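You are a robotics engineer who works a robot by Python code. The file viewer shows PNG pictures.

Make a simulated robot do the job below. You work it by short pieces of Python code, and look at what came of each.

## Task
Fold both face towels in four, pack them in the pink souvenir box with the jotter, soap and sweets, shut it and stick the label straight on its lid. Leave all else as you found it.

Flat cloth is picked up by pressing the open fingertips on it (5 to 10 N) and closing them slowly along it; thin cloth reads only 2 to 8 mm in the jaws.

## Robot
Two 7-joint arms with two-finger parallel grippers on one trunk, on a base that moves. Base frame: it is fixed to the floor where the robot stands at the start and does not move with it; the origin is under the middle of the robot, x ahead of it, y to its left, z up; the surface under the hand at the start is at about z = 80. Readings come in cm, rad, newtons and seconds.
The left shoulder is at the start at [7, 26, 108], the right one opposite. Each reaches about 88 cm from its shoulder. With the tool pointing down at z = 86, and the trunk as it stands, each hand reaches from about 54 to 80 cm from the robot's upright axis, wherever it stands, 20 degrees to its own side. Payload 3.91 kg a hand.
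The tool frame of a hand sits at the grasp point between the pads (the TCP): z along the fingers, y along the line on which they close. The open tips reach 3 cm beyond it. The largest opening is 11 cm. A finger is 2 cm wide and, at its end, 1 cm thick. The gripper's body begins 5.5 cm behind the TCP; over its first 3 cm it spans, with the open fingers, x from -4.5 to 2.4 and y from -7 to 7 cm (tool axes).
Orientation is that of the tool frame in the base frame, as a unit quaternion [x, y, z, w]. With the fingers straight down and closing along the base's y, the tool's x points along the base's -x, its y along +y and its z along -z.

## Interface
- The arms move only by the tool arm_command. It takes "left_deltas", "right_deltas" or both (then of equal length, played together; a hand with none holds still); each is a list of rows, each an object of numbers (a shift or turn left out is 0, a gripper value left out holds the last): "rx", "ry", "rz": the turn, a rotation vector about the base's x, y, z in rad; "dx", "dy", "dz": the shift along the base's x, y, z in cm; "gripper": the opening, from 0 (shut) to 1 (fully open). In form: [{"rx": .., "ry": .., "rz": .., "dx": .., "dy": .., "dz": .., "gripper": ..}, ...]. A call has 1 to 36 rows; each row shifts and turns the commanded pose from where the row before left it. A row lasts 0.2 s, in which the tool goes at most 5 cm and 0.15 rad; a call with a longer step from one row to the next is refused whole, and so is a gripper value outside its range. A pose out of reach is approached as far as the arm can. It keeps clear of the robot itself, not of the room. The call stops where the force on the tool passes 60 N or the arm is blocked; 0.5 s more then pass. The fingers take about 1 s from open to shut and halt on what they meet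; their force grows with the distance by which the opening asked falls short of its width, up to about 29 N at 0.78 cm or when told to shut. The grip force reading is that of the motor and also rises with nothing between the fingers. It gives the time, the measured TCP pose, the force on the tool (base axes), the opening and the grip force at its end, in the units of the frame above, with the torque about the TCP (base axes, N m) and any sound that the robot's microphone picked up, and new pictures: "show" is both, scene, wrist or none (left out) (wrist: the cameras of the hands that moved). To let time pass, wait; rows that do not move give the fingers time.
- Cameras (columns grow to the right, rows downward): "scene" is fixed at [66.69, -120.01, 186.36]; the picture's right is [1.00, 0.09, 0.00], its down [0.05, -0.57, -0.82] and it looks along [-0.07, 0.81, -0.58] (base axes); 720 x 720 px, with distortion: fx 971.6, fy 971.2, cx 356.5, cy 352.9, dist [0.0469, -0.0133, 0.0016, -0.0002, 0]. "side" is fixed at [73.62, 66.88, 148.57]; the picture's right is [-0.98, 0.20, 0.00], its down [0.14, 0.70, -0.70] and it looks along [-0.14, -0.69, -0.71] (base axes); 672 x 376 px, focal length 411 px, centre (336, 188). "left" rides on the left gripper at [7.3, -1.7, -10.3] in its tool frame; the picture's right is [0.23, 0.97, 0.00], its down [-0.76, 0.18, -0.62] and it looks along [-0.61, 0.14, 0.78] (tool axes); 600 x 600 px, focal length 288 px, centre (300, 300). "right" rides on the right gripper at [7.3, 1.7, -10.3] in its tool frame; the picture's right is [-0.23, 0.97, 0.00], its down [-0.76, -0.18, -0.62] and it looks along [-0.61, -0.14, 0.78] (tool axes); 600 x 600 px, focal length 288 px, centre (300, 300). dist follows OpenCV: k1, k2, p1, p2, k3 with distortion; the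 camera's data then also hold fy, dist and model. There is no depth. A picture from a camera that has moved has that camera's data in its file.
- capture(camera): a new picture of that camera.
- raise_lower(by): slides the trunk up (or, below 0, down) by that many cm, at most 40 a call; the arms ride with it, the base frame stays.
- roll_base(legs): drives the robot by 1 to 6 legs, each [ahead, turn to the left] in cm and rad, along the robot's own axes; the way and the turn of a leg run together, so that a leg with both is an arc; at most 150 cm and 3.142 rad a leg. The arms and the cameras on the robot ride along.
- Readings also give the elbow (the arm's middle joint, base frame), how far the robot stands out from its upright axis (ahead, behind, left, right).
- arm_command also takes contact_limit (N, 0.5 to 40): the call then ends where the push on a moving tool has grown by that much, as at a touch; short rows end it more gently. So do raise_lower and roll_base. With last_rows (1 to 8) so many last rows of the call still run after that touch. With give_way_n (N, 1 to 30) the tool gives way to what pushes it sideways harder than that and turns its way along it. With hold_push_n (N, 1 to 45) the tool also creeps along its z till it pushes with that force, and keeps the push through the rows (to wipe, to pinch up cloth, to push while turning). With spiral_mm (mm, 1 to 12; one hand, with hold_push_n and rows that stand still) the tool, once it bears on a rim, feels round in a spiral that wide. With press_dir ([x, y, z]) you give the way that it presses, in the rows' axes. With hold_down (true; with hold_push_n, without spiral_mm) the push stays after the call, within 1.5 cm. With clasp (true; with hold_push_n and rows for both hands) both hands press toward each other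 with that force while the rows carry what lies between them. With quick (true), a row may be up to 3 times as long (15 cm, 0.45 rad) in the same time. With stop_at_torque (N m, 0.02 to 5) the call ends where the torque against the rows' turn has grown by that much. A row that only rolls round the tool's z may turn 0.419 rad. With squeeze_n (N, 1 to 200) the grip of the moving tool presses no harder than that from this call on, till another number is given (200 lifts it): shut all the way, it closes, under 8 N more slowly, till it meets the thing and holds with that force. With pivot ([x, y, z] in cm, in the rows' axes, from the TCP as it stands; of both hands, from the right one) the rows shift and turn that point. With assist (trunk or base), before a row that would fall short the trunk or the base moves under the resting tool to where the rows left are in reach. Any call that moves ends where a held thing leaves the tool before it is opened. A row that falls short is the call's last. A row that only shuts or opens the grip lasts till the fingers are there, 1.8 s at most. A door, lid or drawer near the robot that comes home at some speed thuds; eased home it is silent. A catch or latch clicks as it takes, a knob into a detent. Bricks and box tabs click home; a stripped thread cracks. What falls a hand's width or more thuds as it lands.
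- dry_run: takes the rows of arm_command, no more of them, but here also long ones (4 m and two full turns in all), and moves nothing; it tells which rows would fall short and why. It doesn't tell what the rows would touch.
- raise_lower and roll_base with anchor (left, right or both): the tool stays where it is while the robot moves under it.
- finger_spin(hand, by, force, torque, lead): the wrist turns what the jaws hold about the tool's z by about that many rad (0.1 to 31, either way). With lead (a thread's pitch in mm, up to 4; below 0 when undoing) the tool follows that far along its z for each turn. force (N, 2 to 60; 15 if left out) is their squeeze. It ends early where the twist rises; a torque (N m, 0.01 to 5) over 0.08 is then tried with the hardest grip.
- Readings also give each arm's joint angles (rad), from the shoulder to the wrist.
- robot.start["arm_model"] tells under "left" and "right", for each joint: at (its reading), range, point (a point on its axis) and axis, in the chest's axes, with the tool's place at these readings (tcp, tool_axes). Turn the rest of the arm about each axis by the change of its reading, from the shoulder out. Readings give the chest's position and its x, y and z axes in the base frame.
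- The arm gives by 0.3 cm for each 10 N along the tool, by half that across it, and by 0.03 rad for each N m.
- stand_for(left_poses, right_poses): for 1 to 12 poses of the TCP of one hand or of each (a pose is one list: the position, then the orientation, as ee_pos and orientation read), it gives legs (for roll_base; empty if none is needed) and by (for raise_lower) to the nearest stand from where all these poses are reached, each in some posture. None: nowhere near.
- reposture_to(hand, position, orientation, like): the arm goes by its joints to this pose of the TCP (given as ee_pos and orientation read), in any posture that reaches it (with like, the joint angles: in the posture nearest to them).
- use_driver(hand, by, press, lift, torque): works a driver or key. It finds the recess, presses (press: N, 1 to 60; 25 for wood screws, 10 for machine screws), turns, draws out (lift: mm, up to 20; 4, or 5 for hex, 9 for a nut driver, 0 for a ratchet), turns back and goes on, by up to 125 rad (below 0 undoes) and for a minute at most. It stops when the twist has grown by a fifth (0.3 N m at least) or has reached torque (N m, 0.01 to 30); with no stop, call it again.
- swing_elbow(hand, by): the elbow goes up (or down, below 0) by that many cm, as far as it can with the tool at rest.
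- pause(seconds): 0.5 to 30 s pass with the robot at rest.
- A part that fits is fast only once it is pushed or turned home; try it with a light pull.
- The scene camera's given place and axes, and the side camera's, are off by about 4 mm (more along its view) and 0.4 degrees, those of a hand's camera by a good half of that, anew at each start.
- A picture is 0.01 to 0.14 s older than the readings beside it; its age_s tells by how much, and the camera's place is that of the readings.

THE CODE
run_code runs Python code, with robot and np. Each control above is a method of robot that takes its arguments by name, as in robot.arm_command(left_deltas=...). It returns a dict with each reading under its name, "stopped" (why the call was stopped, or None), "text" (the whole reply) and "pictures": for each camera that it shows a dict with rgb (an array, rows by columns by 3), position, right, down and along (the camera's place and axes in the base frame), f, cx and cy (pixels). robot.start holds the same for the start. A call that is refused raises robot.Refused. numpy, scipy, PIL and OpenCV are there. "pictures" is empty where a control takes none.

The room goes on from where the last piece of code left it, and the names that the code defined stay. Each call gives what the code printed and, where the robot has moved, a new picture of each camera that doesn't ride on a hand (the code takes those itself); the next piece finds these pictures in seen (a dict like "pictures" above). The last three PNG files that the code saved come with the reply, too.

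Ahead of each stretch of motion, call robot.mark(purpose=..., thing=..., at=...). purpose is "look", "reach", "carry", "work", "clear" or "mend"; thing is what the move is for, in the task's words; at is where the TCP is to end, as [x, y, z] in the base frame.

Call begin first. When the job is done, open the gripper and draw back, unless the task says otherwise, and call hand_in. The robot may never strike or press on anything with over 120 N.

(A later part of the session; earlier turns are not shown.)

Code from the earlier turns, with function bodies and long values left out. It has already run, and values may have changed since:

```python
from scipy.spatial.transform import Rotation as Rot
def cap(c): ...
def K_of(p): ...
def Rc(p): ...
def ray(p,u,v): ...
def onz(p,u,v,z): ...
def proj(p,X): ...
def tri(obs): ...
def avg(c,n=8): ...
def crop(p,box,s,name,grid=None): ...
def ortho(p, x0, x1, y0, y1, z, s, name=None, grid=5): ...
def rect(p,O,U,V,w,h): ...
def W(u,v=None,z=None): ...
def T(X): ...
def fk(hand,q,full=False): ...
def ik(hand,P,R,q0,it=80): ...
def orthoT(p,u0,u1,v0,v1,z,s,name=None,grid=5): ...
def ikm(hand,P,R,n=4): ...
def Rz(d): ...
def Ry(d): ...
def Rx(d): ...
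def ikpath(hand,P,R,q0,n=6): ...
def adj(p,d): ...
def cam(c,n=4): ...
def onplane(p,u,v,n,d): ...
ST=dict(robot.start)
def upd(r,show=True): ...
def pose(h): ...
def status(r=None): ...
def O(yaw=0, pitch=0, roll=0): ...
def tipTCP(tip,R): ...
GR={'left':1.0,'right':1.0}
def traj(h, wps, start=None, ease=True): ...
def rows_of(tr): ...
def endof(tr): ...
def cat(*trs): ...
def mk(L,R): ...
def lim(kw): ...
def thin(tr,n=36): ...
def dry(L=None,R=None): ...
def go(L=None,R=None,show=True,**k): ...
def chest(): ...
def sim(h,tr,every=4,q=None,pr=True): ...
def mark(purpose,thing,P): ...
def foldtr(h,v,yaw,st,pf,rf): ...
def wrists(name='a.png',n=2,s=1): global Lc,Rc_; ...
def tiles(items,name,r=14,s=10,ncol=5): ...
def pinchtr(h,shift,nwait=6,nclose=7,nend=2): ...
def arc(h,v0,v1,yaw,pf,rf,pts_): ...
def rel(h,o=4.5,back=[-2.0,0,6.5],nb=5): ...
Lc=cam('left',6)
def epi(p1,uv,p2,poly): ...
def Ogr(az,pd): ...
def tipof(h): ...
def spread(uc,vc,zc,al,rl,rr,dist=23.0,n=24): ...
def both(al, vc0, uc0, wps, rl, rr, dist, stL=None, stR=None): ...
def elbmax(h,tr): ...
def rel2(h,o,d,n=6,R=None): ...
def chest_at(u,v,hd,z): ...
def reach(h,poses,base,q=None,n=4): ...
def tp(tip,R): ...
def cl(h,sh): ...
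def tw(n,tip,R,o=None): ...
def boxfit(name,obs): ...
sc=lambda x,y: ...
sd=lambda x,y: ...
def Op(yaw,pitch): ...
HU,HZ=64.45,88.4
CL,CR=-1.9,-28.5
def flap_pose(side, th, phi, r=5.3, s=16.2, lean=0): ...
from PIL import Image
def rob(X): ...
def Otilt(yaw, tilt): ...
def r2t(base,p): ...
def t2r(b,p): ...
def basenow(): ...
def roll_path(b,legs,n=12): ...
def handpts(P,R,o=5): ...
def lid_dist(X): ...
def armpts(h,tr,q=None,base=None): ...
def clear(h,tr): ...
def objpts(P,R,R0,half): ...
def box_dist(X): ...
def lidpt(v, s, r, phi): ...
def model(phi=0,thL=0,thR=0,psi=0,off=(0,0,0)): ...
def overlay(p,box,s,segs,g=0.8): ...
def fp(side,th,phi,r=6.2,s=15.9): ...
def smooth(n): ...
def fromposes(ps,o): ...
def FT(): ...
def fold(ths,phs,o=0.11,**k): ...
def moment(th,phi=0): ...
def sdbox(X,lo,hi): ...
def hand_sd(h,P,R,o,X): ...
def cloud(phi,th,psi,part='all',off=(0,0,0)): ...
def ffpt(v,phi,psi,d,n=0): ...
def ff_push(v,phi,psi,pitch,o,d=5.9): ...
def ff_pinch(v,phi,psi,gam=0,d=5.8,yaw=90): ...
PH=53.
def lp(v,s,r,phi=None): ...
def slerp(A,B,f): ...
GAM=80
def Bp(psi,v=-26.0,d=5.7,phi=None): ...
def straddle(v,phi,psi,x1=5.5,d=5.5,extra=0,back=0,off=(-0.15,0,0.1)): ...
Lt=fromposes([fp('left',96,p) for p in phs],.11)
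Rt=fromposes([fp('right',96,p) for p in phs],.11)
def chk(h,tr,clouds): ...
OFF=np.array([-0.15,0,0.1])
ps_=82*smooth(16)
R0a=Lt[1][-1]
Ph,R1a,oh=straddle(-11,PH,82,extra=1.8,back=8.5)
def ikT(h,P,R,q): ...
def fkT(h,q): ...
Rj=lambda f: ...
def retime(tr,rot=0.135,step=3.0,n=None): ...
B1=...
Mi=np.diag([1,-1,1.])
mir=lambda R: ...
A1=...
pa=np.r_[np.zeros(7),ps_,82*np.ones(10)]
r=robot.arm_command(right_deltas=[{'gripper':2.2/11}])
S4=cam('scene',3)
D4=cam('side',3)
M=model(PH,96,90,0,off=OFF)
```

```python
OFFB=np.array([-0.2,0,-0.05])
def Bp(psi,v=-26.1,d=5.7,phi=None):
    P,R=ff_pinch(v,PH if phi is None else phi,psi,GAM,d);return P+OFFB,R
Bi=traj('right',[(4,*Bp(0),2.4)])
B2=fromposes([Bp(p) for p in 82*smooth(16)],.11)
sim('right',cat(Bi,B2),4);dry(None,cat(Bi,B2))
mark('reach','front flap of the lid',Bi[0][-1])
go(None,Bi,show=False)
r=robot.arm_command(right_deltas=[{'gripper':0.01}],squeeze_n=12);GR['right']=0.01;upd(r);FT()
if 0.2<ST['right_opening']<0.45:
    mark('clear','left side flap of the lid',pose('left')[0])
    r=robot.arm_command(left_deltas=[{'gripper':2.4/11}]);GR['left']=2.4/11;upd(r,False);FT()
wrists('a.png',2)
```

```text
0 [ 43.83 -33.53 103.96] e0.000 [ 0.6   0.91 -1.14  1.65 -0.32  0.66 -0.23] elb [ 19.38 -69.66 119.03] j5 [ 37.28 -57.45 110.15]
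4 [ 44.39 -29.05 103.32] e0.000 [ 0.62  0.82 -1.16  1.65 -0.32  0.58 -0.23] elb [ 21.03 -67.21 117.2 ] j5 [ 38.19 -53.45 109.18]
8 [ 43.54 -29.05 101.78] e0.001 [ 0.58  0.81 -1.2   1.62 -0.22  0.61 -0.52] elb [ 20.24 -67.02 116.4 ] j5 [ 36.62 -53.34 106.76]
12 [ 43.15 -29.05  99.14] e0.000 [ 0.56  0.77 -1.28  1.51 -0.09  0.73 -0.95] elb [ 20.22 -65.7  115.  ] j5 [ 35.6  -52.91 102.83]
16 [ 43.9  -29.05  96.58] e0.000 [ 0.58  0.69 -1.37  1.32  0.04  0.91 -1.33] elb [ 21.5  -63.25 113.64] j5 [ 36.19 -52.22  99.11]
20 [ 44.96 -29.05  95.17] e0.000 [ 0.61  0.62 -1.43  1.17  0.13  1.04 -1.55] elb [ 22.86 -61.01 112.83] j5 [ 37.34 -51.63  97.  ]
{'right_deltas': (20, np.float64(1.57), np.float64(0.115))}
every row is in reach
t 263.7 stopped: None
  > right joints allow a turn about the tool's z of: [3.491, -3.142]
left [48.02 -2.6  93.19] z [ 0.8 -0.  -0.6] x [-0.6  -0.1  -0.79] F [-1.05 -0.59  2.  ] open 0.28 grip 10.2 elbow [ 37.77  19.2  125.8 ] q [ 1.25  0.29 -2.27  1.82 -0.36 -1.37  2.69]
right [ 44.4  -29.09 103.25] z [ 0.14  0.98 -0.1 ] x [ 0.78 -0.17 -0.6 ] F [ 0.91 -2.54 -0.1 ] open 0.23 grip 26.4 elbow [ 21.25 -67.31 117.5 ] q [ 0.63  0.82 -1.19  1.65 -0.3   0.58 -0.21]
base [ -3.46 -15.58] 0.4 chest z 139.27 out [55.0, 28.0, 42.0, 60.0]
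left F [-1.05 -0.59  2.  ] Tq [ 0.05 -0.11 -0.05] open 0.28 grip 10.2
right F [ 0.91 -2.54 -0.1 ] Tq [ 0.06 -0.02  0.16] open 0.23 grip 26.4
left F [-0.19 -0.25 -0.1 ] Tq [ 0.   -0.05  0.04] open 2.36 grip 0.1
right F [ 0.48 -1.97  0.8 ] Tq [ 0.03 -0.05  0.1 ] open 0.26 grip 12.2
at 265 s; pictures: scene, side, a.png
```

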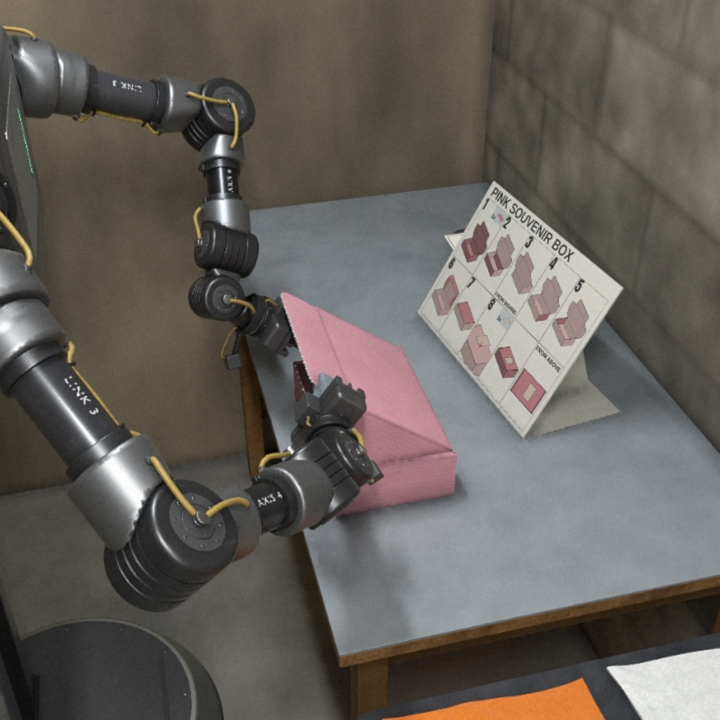

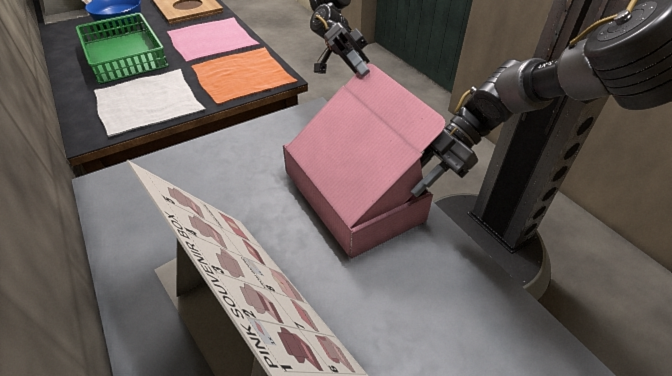

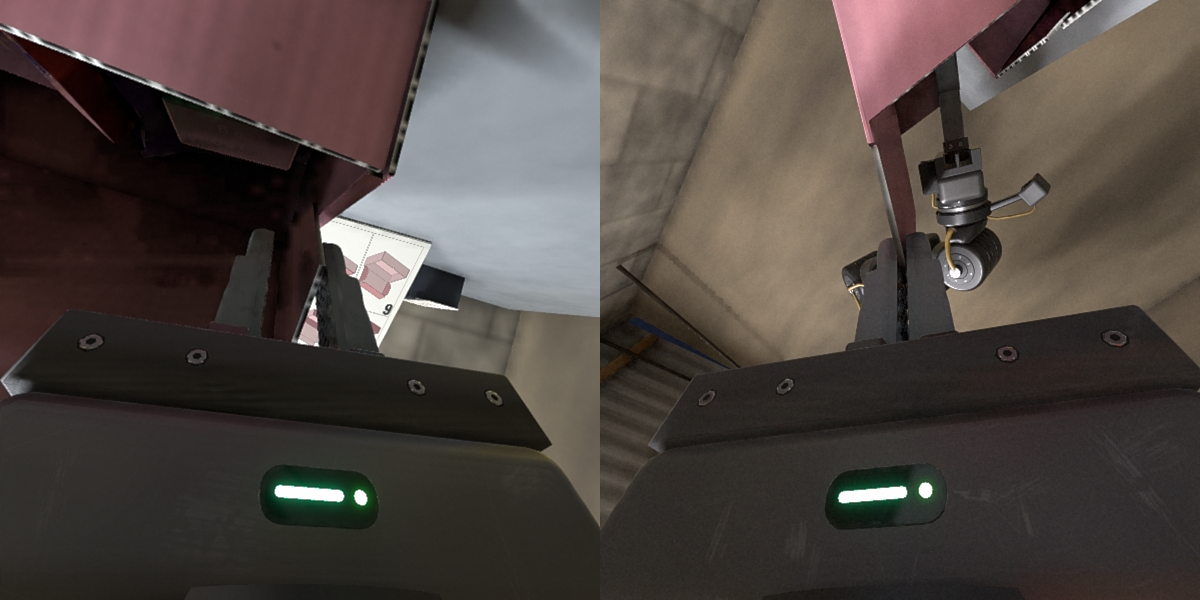

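```python
def pad(tr,a=0,b=0): return tuple(np.concatenate([np.repeat(x[:1],a,0),x,np.repeat(x[-1:],b,0)]) for x in tr)
A1=(A1[0],A1[1],np.maximum(A1[2],2.4))
Lx=pad(A1,0,1);Rx_=pad(B2,7,0);print(lim(mk(Lx,Rx_)));dry(Lx,Rx_)
mark('work','front flap of the lid',B2[0][-1])
go(Lx,Rx_);FT()
wrists('a.png',3)
S4=cam('scene',3);D4=cam('side',3);M=model(PH,90,90,82,off=OFFB)
Image.fromarray(np.hstack([overlay(Lc,(100,0,500,400),1.6,M),overlay(Rc_,(100,0,500,400),1.6,M)])).save('b.png');Image.fromarray(overlay(D4,(270,50,470,270),4.5,M)).save('c.png')
```

```text
{'left_deltas': (23, np.float64(2.39), np.float64(0.132)), 'right_deltas': (23, np.float64(0.71), np.float64(0.115))}
{'left_deltas': (23, np.float64(2.39), np.float64(0.132)), 'right_deltas': (23, np.float64(0.71), np.float64(0.115))}
every row is in reach
t 269.5 stopped: None
  > left joints allow a turn about the tool's z of: [4.712, -1.571]
  > right joints allow a turn about the tool's z of: [5.585, -2.443]
left [ 48.81 -11.06 107.73] z [ 0.07 -0.   -1.  ] x [-0.  1. -0.] F [-0.19  0.07 -0.1 ] open 10.27 grip 0.1 elbow [ 41.14  10.38 142.1 ] q [ 1.68  0.07 -1.93  1.58 -1.21  0.04  1.5 ]
right [ 45.03 -29.08  95.11] z [0.12 0.99 0.12] x [ 0.71 -0.17  0.69] F [ 1.07 -2.7   0.3 ] open 0.58 grip 12.5 elbow [ 22.95 -61.23 112.8 ] q [ 0.62  0.63 -1.44  1.19  0.14  1.02 -1.53]
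base [ -3.46 -15.58] 0.4 chest z 138.93 out [59.0, 28.0, 33.0, 53.0]
left F [-0.19  0.07 -0.1 ] Tq [-0.02 -0.05  0.  ] open 10.27 grip 0.1
right F [ 1.07 -2.7   0.3 ] Tq [-0.21  0.23  0.08] open 0.58 grip 12.5
at 269 s; pictures: scene, side, a.png, b.png, c.png
```

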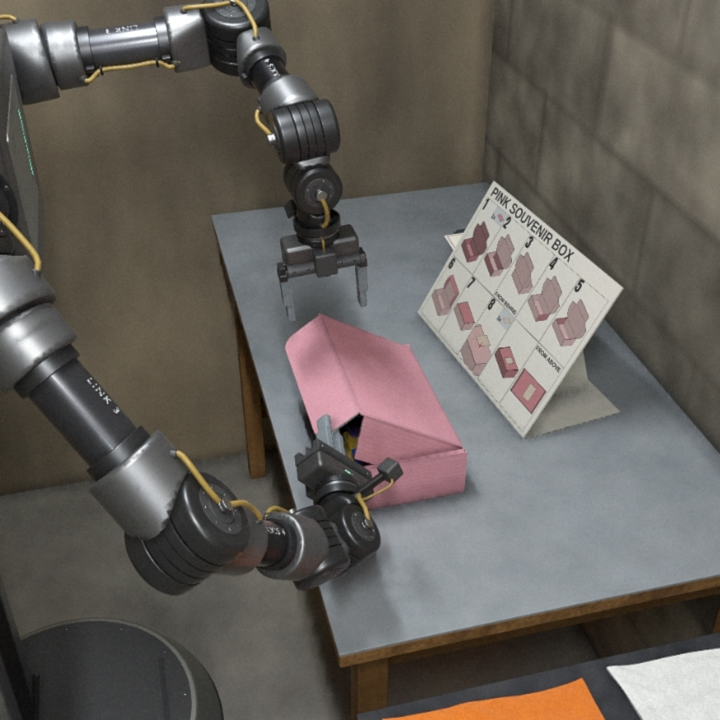

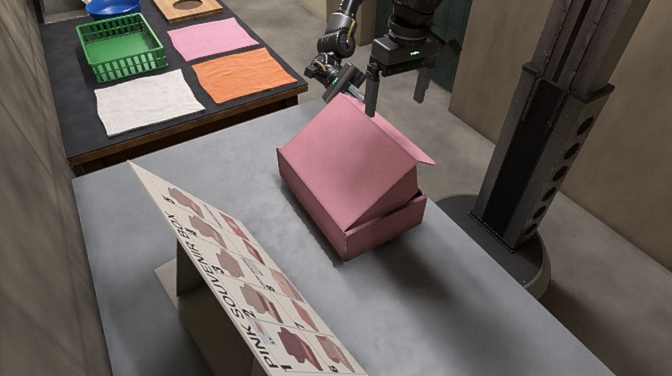

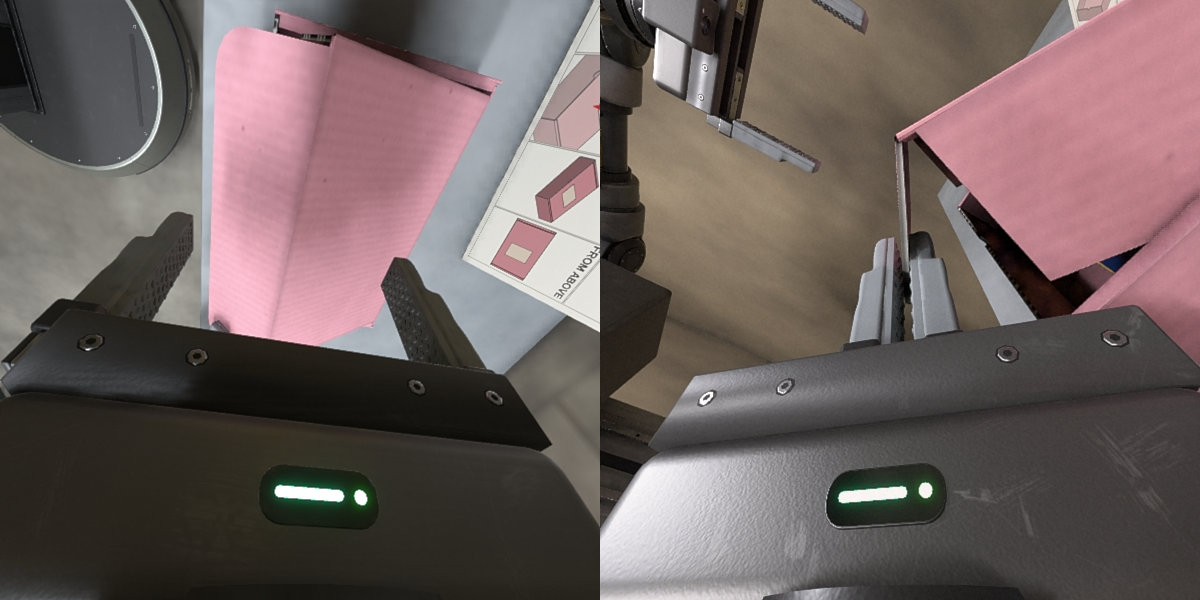

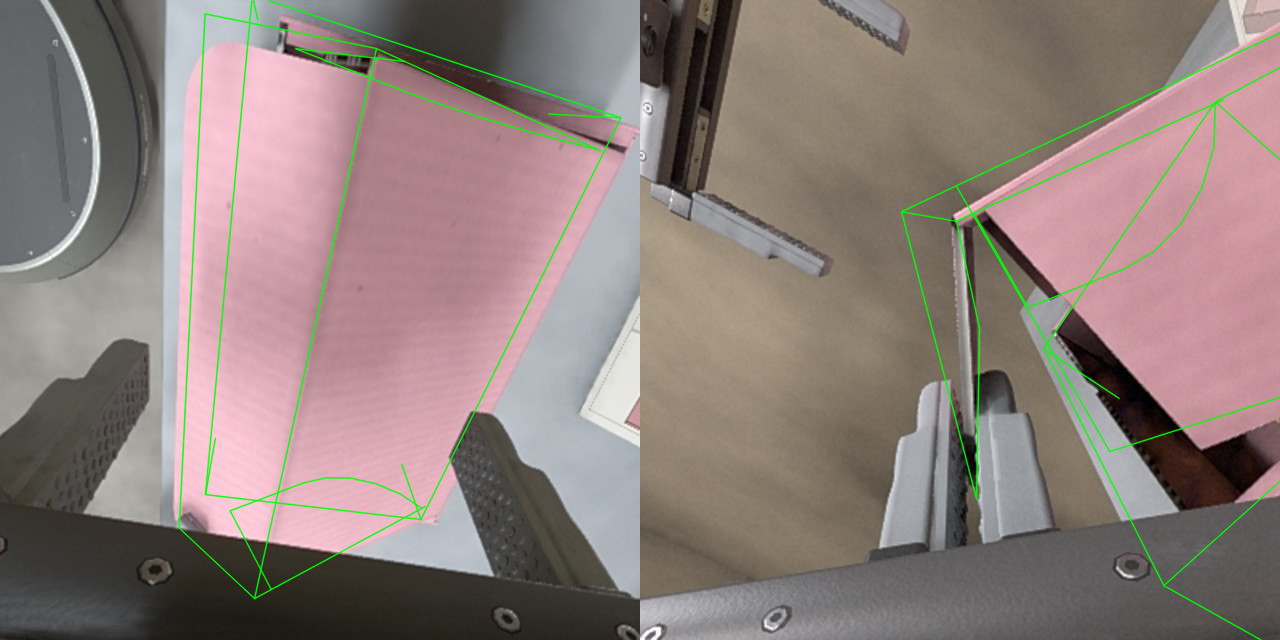

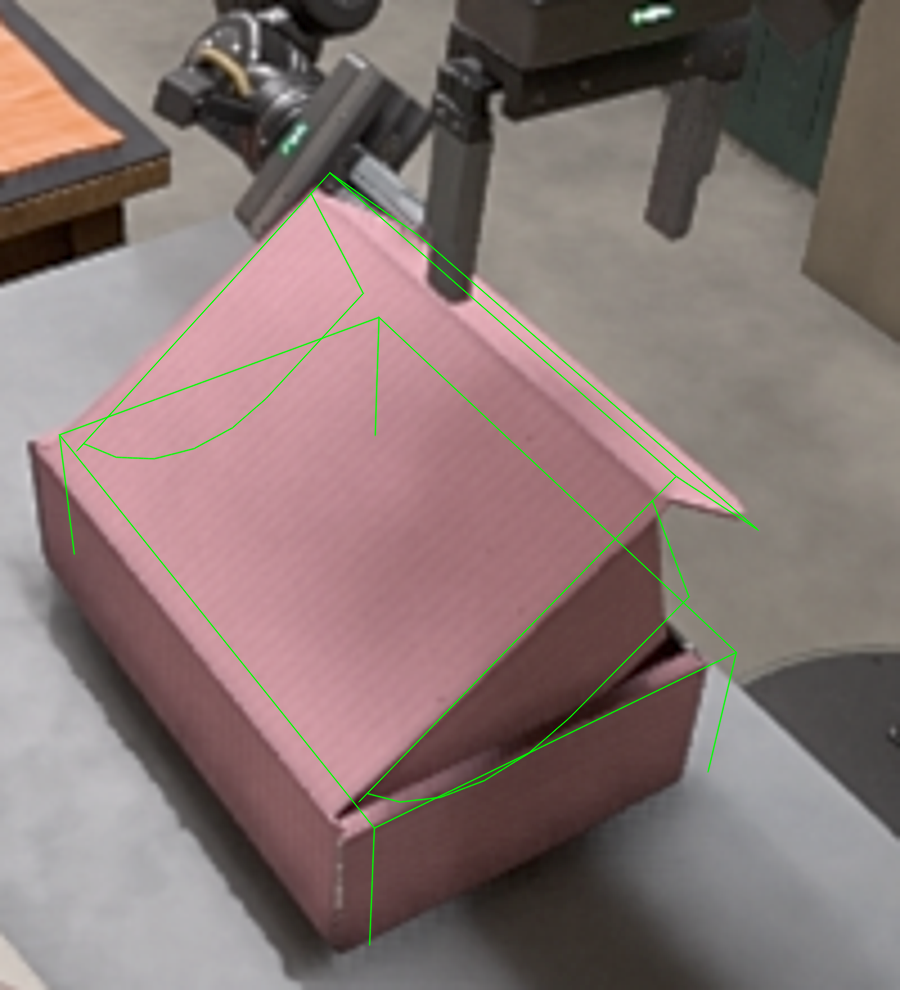

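```python
L6,R6,S6,D6=Lc,Rc_,S4,D4
crop(L6,(200,0,520,130),3.5,'a.png',20)
crop(R6,(250,100,500,340),4,'b.png',20)
crop(S6,(275,300,480,510),4.8,'c.png',20)
```

```text
at 269 s; pictures: a.png, b.png, c.png
```

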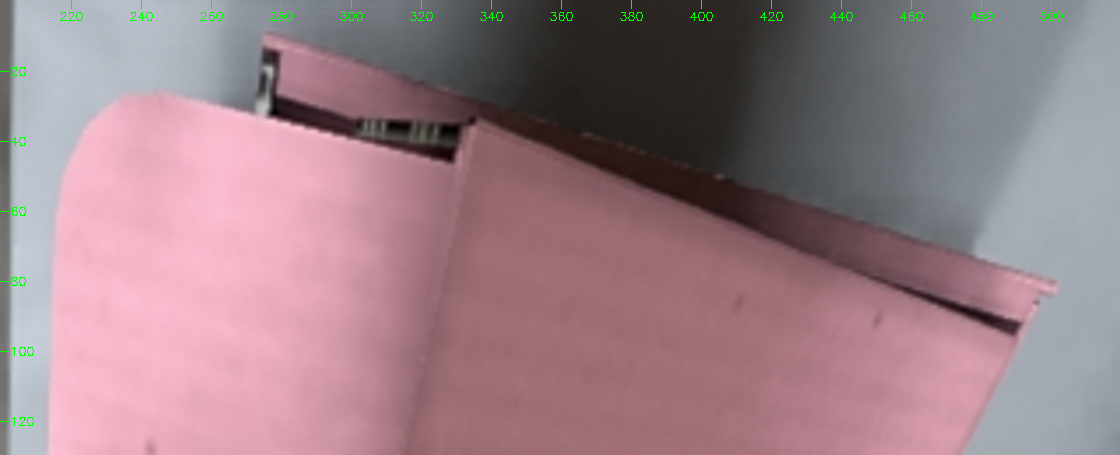

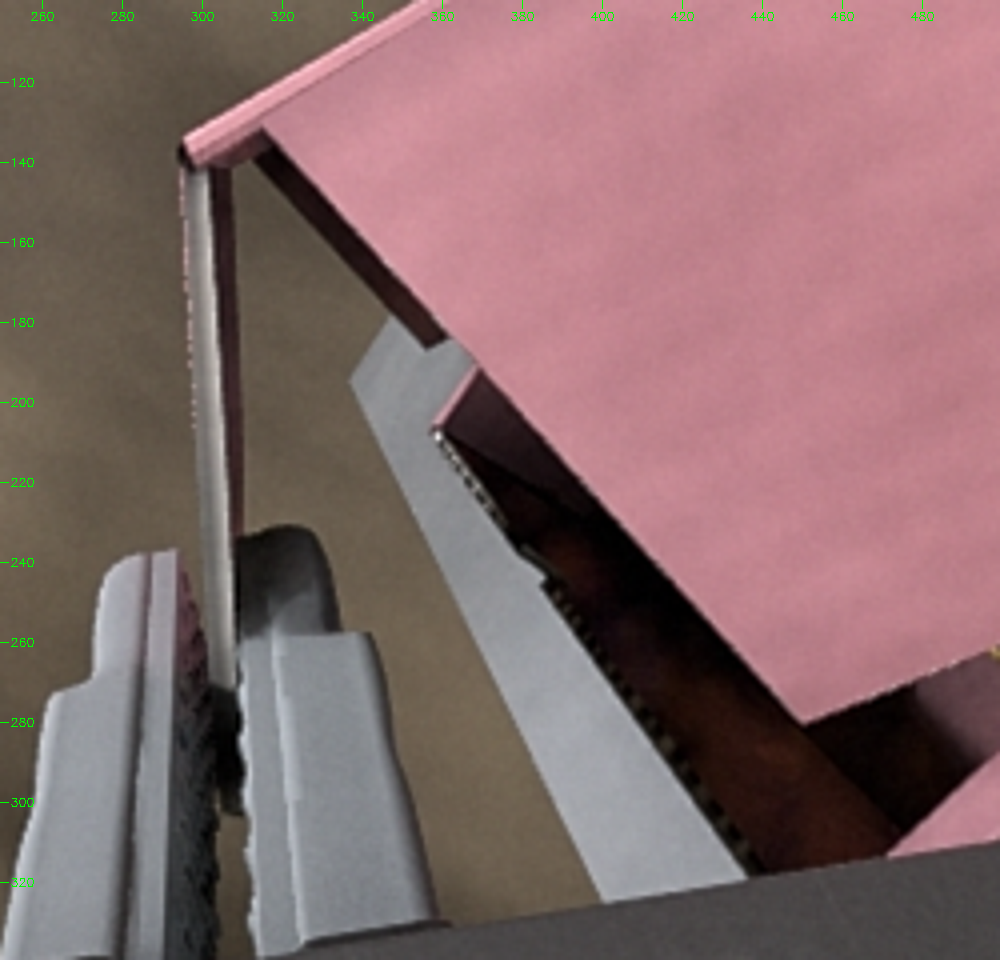

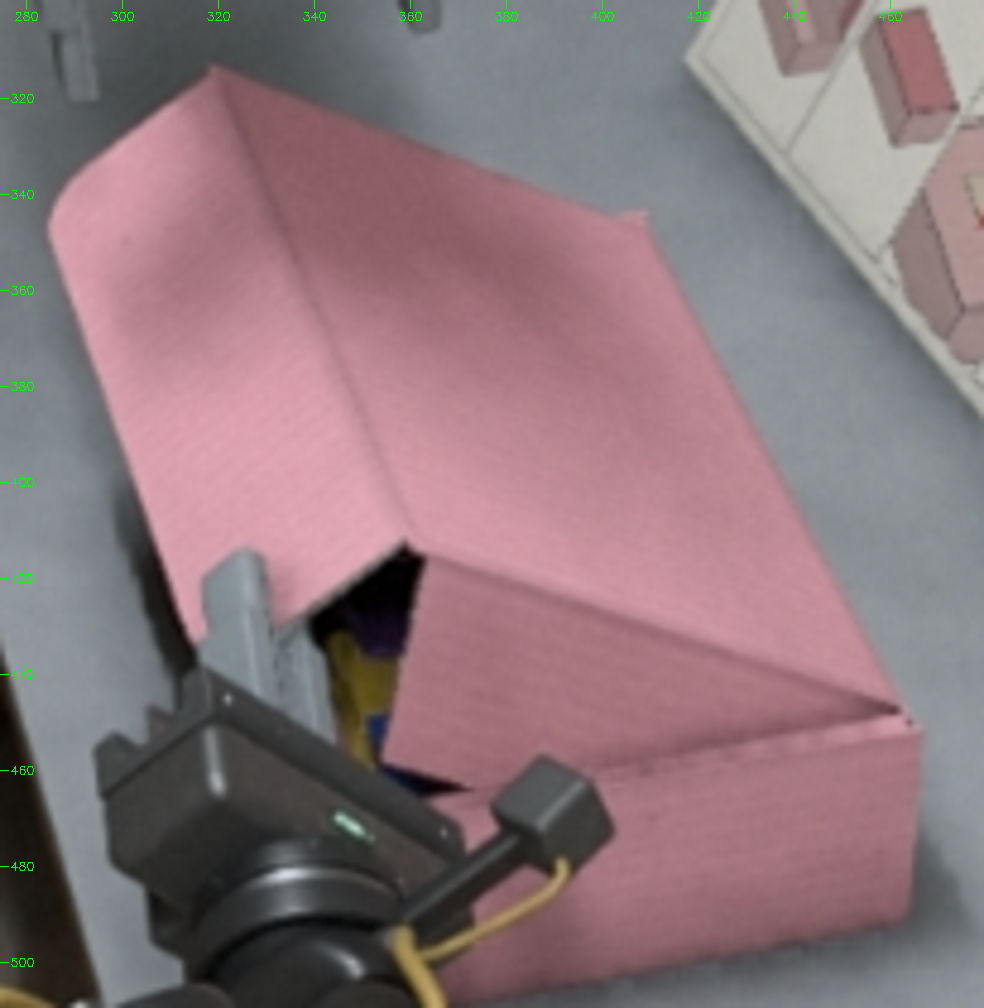

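```python
from scipy.optimize import least_squares
C0b=np.array([55,-15.25,0])
def BX(X,x): return (np.asarray(X,float)-C0b)@Rz(x[2]).T+C0b+[x[0],x[1],0]
def lidp2(v,s,n,phi): return np.array([HU,0,HZ])+Ry(-phi)@np.array([n,v,s])
def ffp2(v,phi,psi,d,n,L):
    a=np.radians(phi+psi);return lidp2(v,L,0,phi)+d*np.array([-np.sin(a),0,np.cos(a)])+n*np.array([np.cos(a),0,np.sin(a)])
NAMED={'FLt':[45.3,-.4,88.4],'FRt':[45.3,-30.1,88.4],'BLt':[64.65,-.4,88.4],'BRt':[64.65,-30.1,88.4],'FLb':[45.3,-.4,80.05],'FRb':[45.3,-30.1,80.05],'BLb':[64.65,-.4,80.05],'BRb':[64.65,-30.1,80.05]}
def fitbox(pts,lines,x0,free):
    x0=np.array(x0,float)
    def full(y): x=x0.copy();x[free]=y;return x
    def pt(n,x):
        if n in NAMED: return NAMED[n]
        if n=='CrL': return lidp2(CL+.1,x[5],.12,x[3])
        if n=='CrR': return lidp2(CR-.1,x[5],.12,x[3])
    def res(y):
        x=full(y);r=[]
        for p,n,u,v in pts: r+=list(proj(p,W(BX(pt(n,x),x)))-[u,v])
        for p,n,u,v in lines:
            E={'tip':[ffp2(vv,x[3],x[4],x[6],.1,x[5]) for vv in(CL,CR)],'crease':[pt('CrL',x),pt('CrR',x)],'fwall':[NAMED['FLt'],NAMED['FRt']]}[n]
            a,b=proj(p,W(BX(E,x)));d=(b-a)/np.linalg.norm(b-a);w=np.array([u,v])-a;r.append(d[0]*w[1]-d[1]*w[0])
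        return np.array(r)
    s=least_squares(res,x0[free]);x=full(s.x);print('du,dv,yaw,phi,psi,L,D',x.round(2));print(res(s.x).round(1));return x
cd=lambda x,y:(270+x/4.5-.5,50+y/4.5-.5);cs=lambda x,y:(275+x/4.8-.5,300+y/4.8-.5)
pts=[(D6,'BRt',*cd(28,441)),(D6,'BLt',*cd(340,836)),(D6,'BLb',*cd(340,950)),(D6,'FLt',*cd(704,664)),(D6,'FLb',*cd(682,777)),(D6,'CrL',*cd(664,500)),
(L6,'FLt',274.5,8.5),(L6,'BLt',501.5,80.5),(L6,'CrL',335,34),(L6,'BRt',373.3,325),
(R6,'FLt',357,207),(R6,'CrR',295.5,134.5),
(S6,'CrL',*cs(213,66)),(S6,'CrR',*cs(408,540)),(S6,'BLt',*cs(647,211)),(S6,'BRt',*cs(921,730)),(S6,'BRb',*cs(908,916))]
lines=[(L6,'tip',214.3,80),(L6,'tip',213.3,125),(L6,'tip',209.5,300),(S6,'tip',*cs(62,265)),(S6,'tip',*cs(190,630))]
xb=fitbox(pts,lines,[1.5,0,0,56,65,18.65,7.85],[0,1,2,3,4,5,6])
xb2=fitbox(pts,lines,[1.5,0,0,56,65,18.65,7.85],[0,1,2,3,4])
```

```text
du,dv,yaw,phi,psi,L,D [ 1.35 -0.16  0.55 58.22 65.94 18.95  7.62]
[ 0.2  0.8  1.   0.9  0.5  1.6  1.  -0.9  0.   0.6  0.3 -0.6  1.7 -0.8 -0.2 -1.7  0.4  2.6 -0.2  1.   1.   1.6 -0.1  1.  -0.2 -0.9  1.  -1.8 -0.7 -0.5  0.3
 -1.  -0.   0.7  0.3  0.1 -0.6 -0.1  0.1]
du,dv,yaw,phi,psi,L,D [ 1.15 -0.17  0.37 57.95 66.72 18.65  7.85]
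[ 1.1  0.3  1.6  0.5  1.   1.2  1.7 -1.1  0.6  0.4 -0.3  0.1 -0.3 -1.9 -2.  -1.6  3.   3.2 -1.8  1.   0.3  2.5  2.9  0.8  0.7 -0.6  1.4 -1.4 -1.5 -0.3 -1.1
 -0.5 -1.4  1.1  0.6  0.3 -1.  -0.6 -0.9]
at 269 s; pictures: none, as the robot has not moved
```

```python
def strad(x,v,phi,psi,x1=6.2,d=5.3):
    Pa=lidp2(v,x[5]-x1,.15,phi);Pb=ffp2(v,phi,psi,d,.15,x[5]);e=Pa-Pb;o=np.linalg.norm(e);R=Rz(x[2])@O(-90,np.degrees(np.arctan2(e[2],e[0])))
    return tipTCP(BX((Pa+Pb)/2,x),R),R,o
VA=-13.0
P,R,o=strad(xb,VA,xb[3],xb[4]);print(P,o,R[:,2])
La=traj('left',[(3,P-5*R[:,2],R,10.9),(5,P,R,10.9)])
pss=xb[4]+(84-xb[4])*smooth(6)
st=[strad(xb,VA,xb[3],p) for p in pss];Lb=fromposes(st,[s[2]-.1 for s in st]);print(Lb[2])
Pc=BX(lidp2(-26,xb[5],0,xb[3]),xb);ax=Rz(xb[2])@np.array([0,-1.,0]);Pb0,Rb0=pose('right')
def rotB(a): A=Rot.from_rotvec(ax*np.radians(a)).as_matrix();return Pc+A@(Pb0-Pc),A@Rb0
Rb=fromposes([rotB(p-xb[4]) for p in pss],.11);print(Rb[0][-1]);sim('right',Rb,6)
dry(cat(La,Lb),pad(Rb,8))
mark('reach','front edge of the lid',P)
go(La,show=False);FT()
r=robot.arm_command(left_deltas=[{'gripper':float((o-.1)/11)}],squeeze_n=12);GR['left']=(o-.1)/11;upd(r);FT()
wrists('a.png',2)
```

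```text
[ 50.19 -13.22  98.39] 9.823457749617027 [-0.03 -0.   -1.  ]
[9.72 9.61 9.44 9.22 9.   8.8  8.67]
[ 46.28 -29.07  93.79]
0 [ 45.03 -29.08  95.11] e0.000 [ 0.62  0.63 -1.44  1.18  0.14  1.02 -1.53] elb [ 23.03 -61.25 112.81] j5 [ 37.44 -51.72  97.01]
6 [ 46.28 -29.07  93.79] e0.000 [ 0.64  0.54 -1.49  0.99  0.25  1.18 -1.75] elb [ 24.47 -58.21 111.82] j5 [ 38.88 -50.93  94.87]
{'left_deltas': (14, np.float64(2.23), np.float64(0.042)), 'right_deltas': (14, np.float64(0.38), np.float64(0.066))}
every row is in reach
left F [-0.09  0.03  0.4 ] Tq [-0.01 -0.03  0.  ] open 10.67 grip 0.1
right F [ 1.23 -2.55  0.1 ] Tq [-0.19  0.2   0.1 ] open 0.58 grip 12.4
t 272.1 stopped: None
  > left joints allow a turn about the tool's z of: [4.538, -1.92]
left [ 50.2  -13.23  98.39] z [-0.03 -0.   -1.  ] x [-0.01  1.   -0.  ] F [-0.25 -0.12  0.  ] open 9.87 grip 0.1 elbow [ 40.72   5.55 135.2 ] q [ 1.5  -0.07 -2.04  1.21 -1.11  0.12  1.32]
right [ 45.03 -29.06  95.1 ] z [0.12 0.99 0.11] x [ 0.7  -0.17  0.69] F [ 1.96 -2.28  0.3 ] open 0.57 grip 12.6 elbow [ 22.99 -61.13 112.9 ] q [ 0.62  0.62 -1.44  1.18  0.14  1.03 -1.53]
base [ -3.46 -15.58] 0.4 chest z 139.19 out [60.0, 28.0, 32.0, 53.0]
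left F [-0.25 -0.12  0.  ] Tq [ 0.03 -0.04  0.  ] open 9.87 grip 0.1
right F [ 1.96 -2.28  0.3 ] Tq [-0.21  0.21  0.11] open 0.57 grip 12.6
at 272 s; pictures: scene, side, a.png
```

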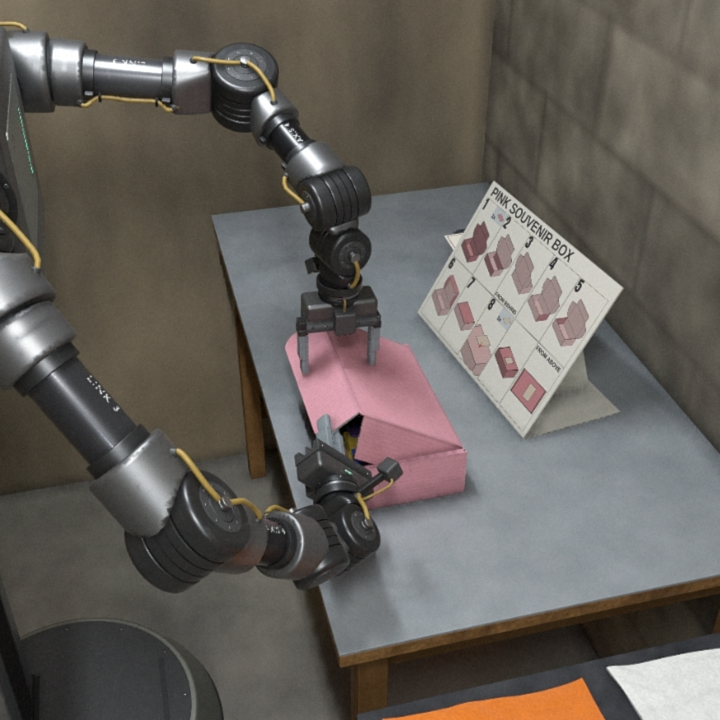

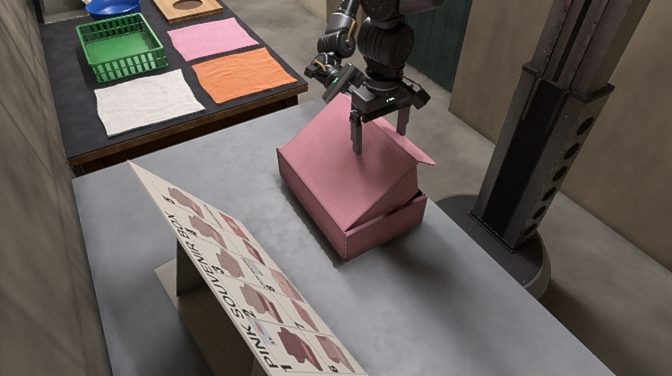

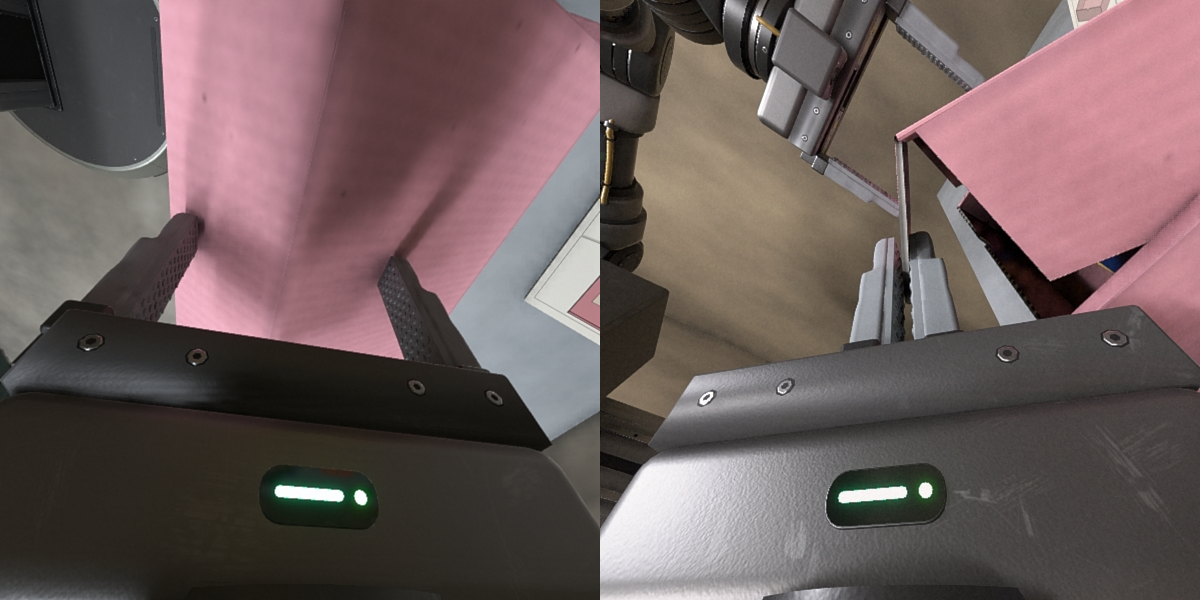

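```python
Lb=fromposes(st,[st[0][2]-.1]+[s[2]-.35 for s in st[1:]])
mark('work','front flap of the lid',Lb[0][-1])
go(Lb,Rb);FT()
wrists('a.png',3)
S4=cam('scene',3);D4=cam('side',3)
def model2(x,phi=None,psi=None):
    phi=x[3] if phi is None else phi;psi=x[4] if psi is None else psi;segs=[]
    def poly(P): segs.extend(zip(P[:-1],P[1:]))
    N=NAMED;poly([N[k] for k in('FLt','FRt','BRt','BLt','FLt')])
    for k in('FL','FR','BL','BR'): poly([N[k+'t'],N[k+'b']])
    poly([lidp2(CL+.1,0,.12,phi),lidp2(CL+.1,x[5],.12,phi),lidp2(CR-.1,x[5],.12,phi),lidp2(CR-.1,0,.12,phi)])
    poly([ffp2(v,phi,psi,d,.1,x[5]) for v,d in[(CL-.4,0),(CL-.4,x[6]),(CR+.4,x[6]),(CR+.4,0)]])
    return BX(np.array(segs,float),x)
M=model2(xb,None,84)
Image.fromarray(np.hstack([overlay(Lc,(100,0,500,400),1.6,M),overlay(Rc_,(200,0,600,400),1.6,M)])).save('b.png');Image.fromarray(np.hstack([overlay(D4,(260,70,460,270),3.2,M),overlay(S4,(275,310,475,510),3.2,M)])).save('c.png')
```

```text
t 274.1 stopped: None
  > left joints allow a turn about the tool's z of: [4.712, -1.745]
  > right joints allow a turn about the tool's z of: [6.109, -2.269]
left [ 50.39 -13.27  97.83] z [ 0.11  0.01 -0.99] x [-0.01  1.    0.01] F [-0.41  0.35  3.9 ] open 8.37 grip 0.8 elbow [ 40.89   6.34 135.  ] q [ 1.5  -0.04 -2.05  1.33 -1.08 -0.07  1.4 ]
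right [ 46.31 -29.1   93.76] z [0.08 0.98 0.15] x [ 0.46 -0.18  0.87] F [ 0.92 -4.03  0.4 ] open 0.54 grip 10.2 elbow [ 24.33 -57.9  111.8 ] q [ 0.64  0.53 -1.48  0.97  0.25  1.19 -1.74]
base [ -3.46 -15.58] 0.4 chest z 139.19 out [60.0, 28.0, 32.0, 50.0]
left F [-0.41  0.35  3.9 ] Tq [ 0.02 -0.13 -0.02] open 8.37 grip 0.8
right F [ 0.92 -4.03  0.4 ] Tq [-0.19  0.2  -0.02] open 0.54 grip 10.2
at 274 s; pictures: scene, side, a.png, b.png, c.png
```

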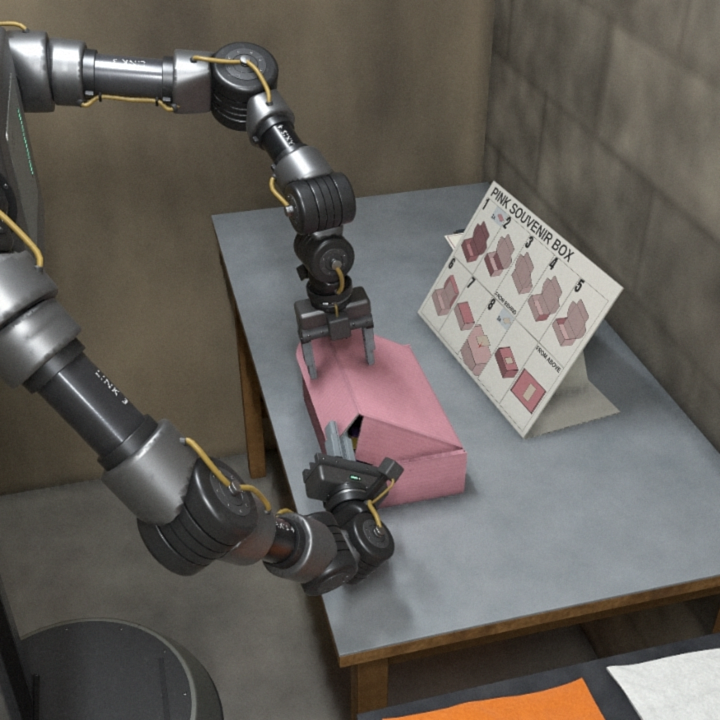

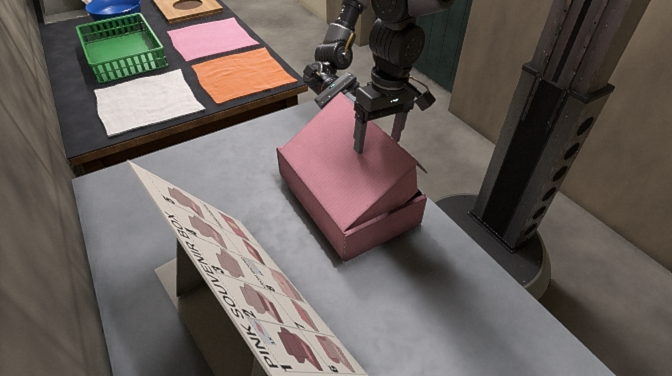

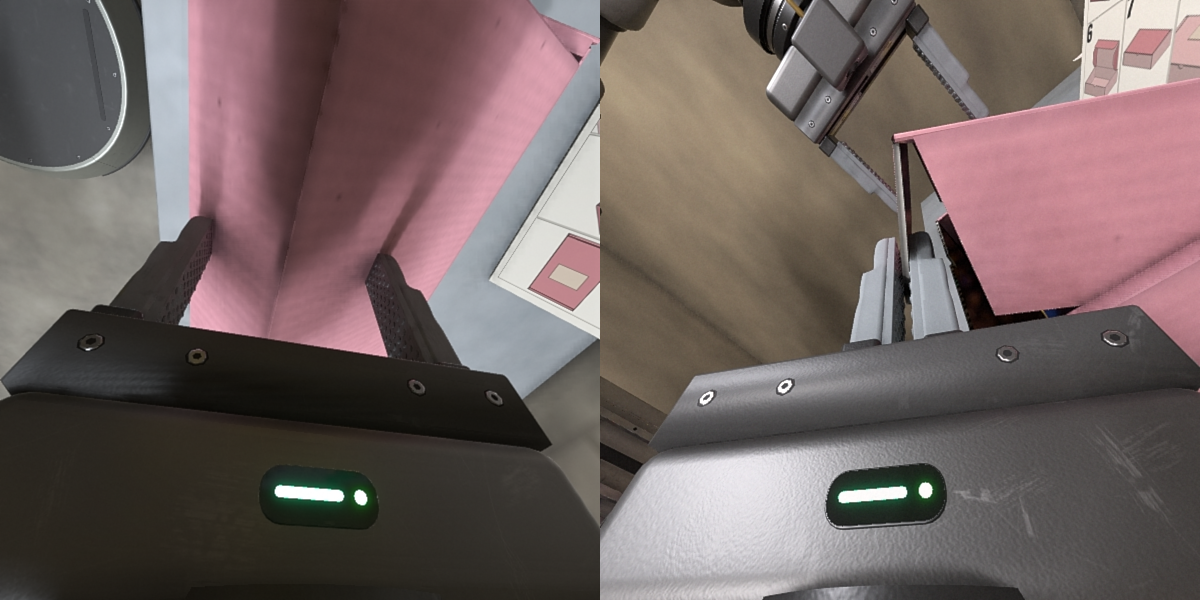

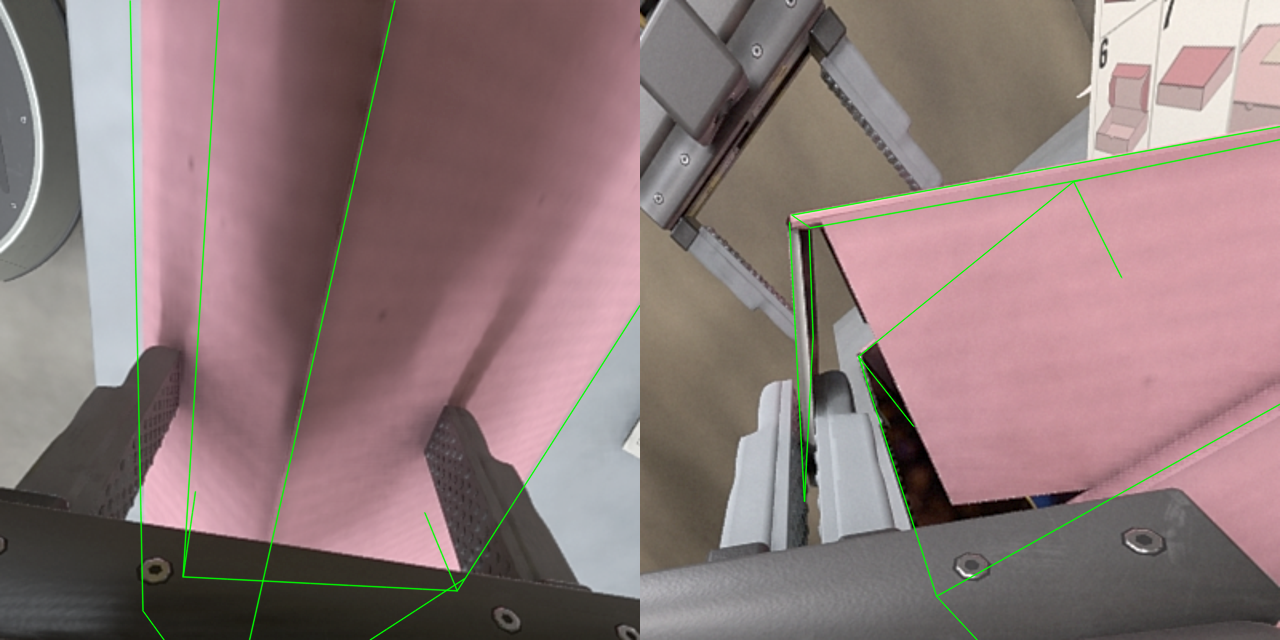

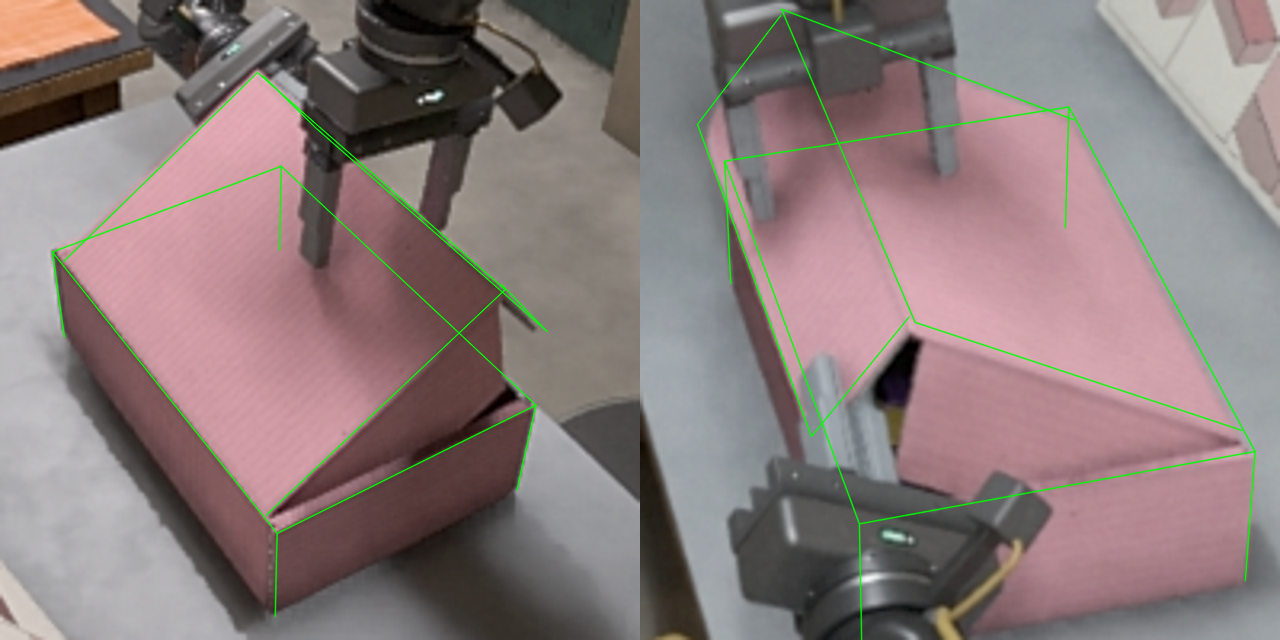

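```python
Pb0,Rb0=pose('right')
mark('clear','front flap of the lid',Pb0-7*Rb0[:,2])
r=robot.arm_command(right_deltas=[{'gripper':1.5/11}]);GR['right']=1.5/11;upd(r,False);FT()
Rb=traj('right',[(5,Pb0-7*Rb0[:,2],Rb0,1.5),(6,None,None,None)])
pss=84+(109-84)*smooth(7);phs=xb[3]+1.8*smooth(7)
st=[strad(xb,VA,a,b) for a,b in zip(phs,pss)];Lb=pad(fromposes(st,[s[2]-.35 for s in st]),4);print(Lb[2])
dry(Lb,Rb)
mark('work','front flap of the lid',Lb[0][-1])
go(Lb,Rb);FT()
wrists('a.png',3)
S4=cam('scene',3);D4=cam('side',3)
M=model2(xb,60,109)
Image.fromarray(np.hstack([overlay(Lc,(100,0,500,400),1.6,M),overlay(Rc_,(200,0,600,400),1.6,M)])).save('b.png');Image.fromarray(np.hstack([overlay(D4,(260,70,460,270),3.2,M),overlay(S4,(275,310,475,510),3.2,M)])).save('c.png')
```

```text
left F [-2.41 -0.22  3.2 ] Tq [-0.01 -0.03 -0.01] open 8.45 grip 2.9
right F [ 1.26 -2.45  0.  ] Tq [-0.01 -0.09  0.17] open 1.54 grip 0.0
[8.42 8.42 8.42 8.42 8.42 8.26 8.02 7.72 7.39 7.07 6.8  6.61]
{'left_deltas': (11, np.float64(0.21), np.float64(0.039)), 'right_deltas': (11, np.float64(2.12), np.float64(0.003))}
every row is in reach
t 277.4 stopped: None
  > left joints allow a turn about the tool's z of: [4.712, -1.745]
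  > right joints allow a turn about the tool's z of: [5.061, -2.094]
left [ 50.5  -13.2   96.67] z [ 0.31  0.   -0.95] x [-0.01  1.   -0.  ] F [-2.15  0.22  1.7 ] open 6.68 grip 0.7 elbow [ 40.78   6.91 134.1 ] q [ 1.48 -0.03 -2.09  1.46 -1.03 -0.35  1.5 ]
right [ 45.75 -36.11  92.63] z [0.08 0.98 0.16] x [ 0.46 -0.18  0.87] F [ 1.45 -2.2   0.  ] open 1.54 grip 0.1 elbow [ 23.17 -59.4  111.9 ] q [ 0.6   0.57 -1.43  0.83  0.26  1.38 -1.73]
base [ -3.46 -15.58] 0.4 chest z 139.19 out [59.0, 28.0, 33.0, 51.0]
left F [-2.15  0.22  1.7 ] Tq [0.04 0.07 0.  ] open 6.68 grip 0.7
right F [ 1.45 -2.2   0.  ] Tq [-0.01 -0.08  0.18] open 1.54 grip 0.1
at 277 s; pictures: scene, side, a.png, b.png, c.png
```

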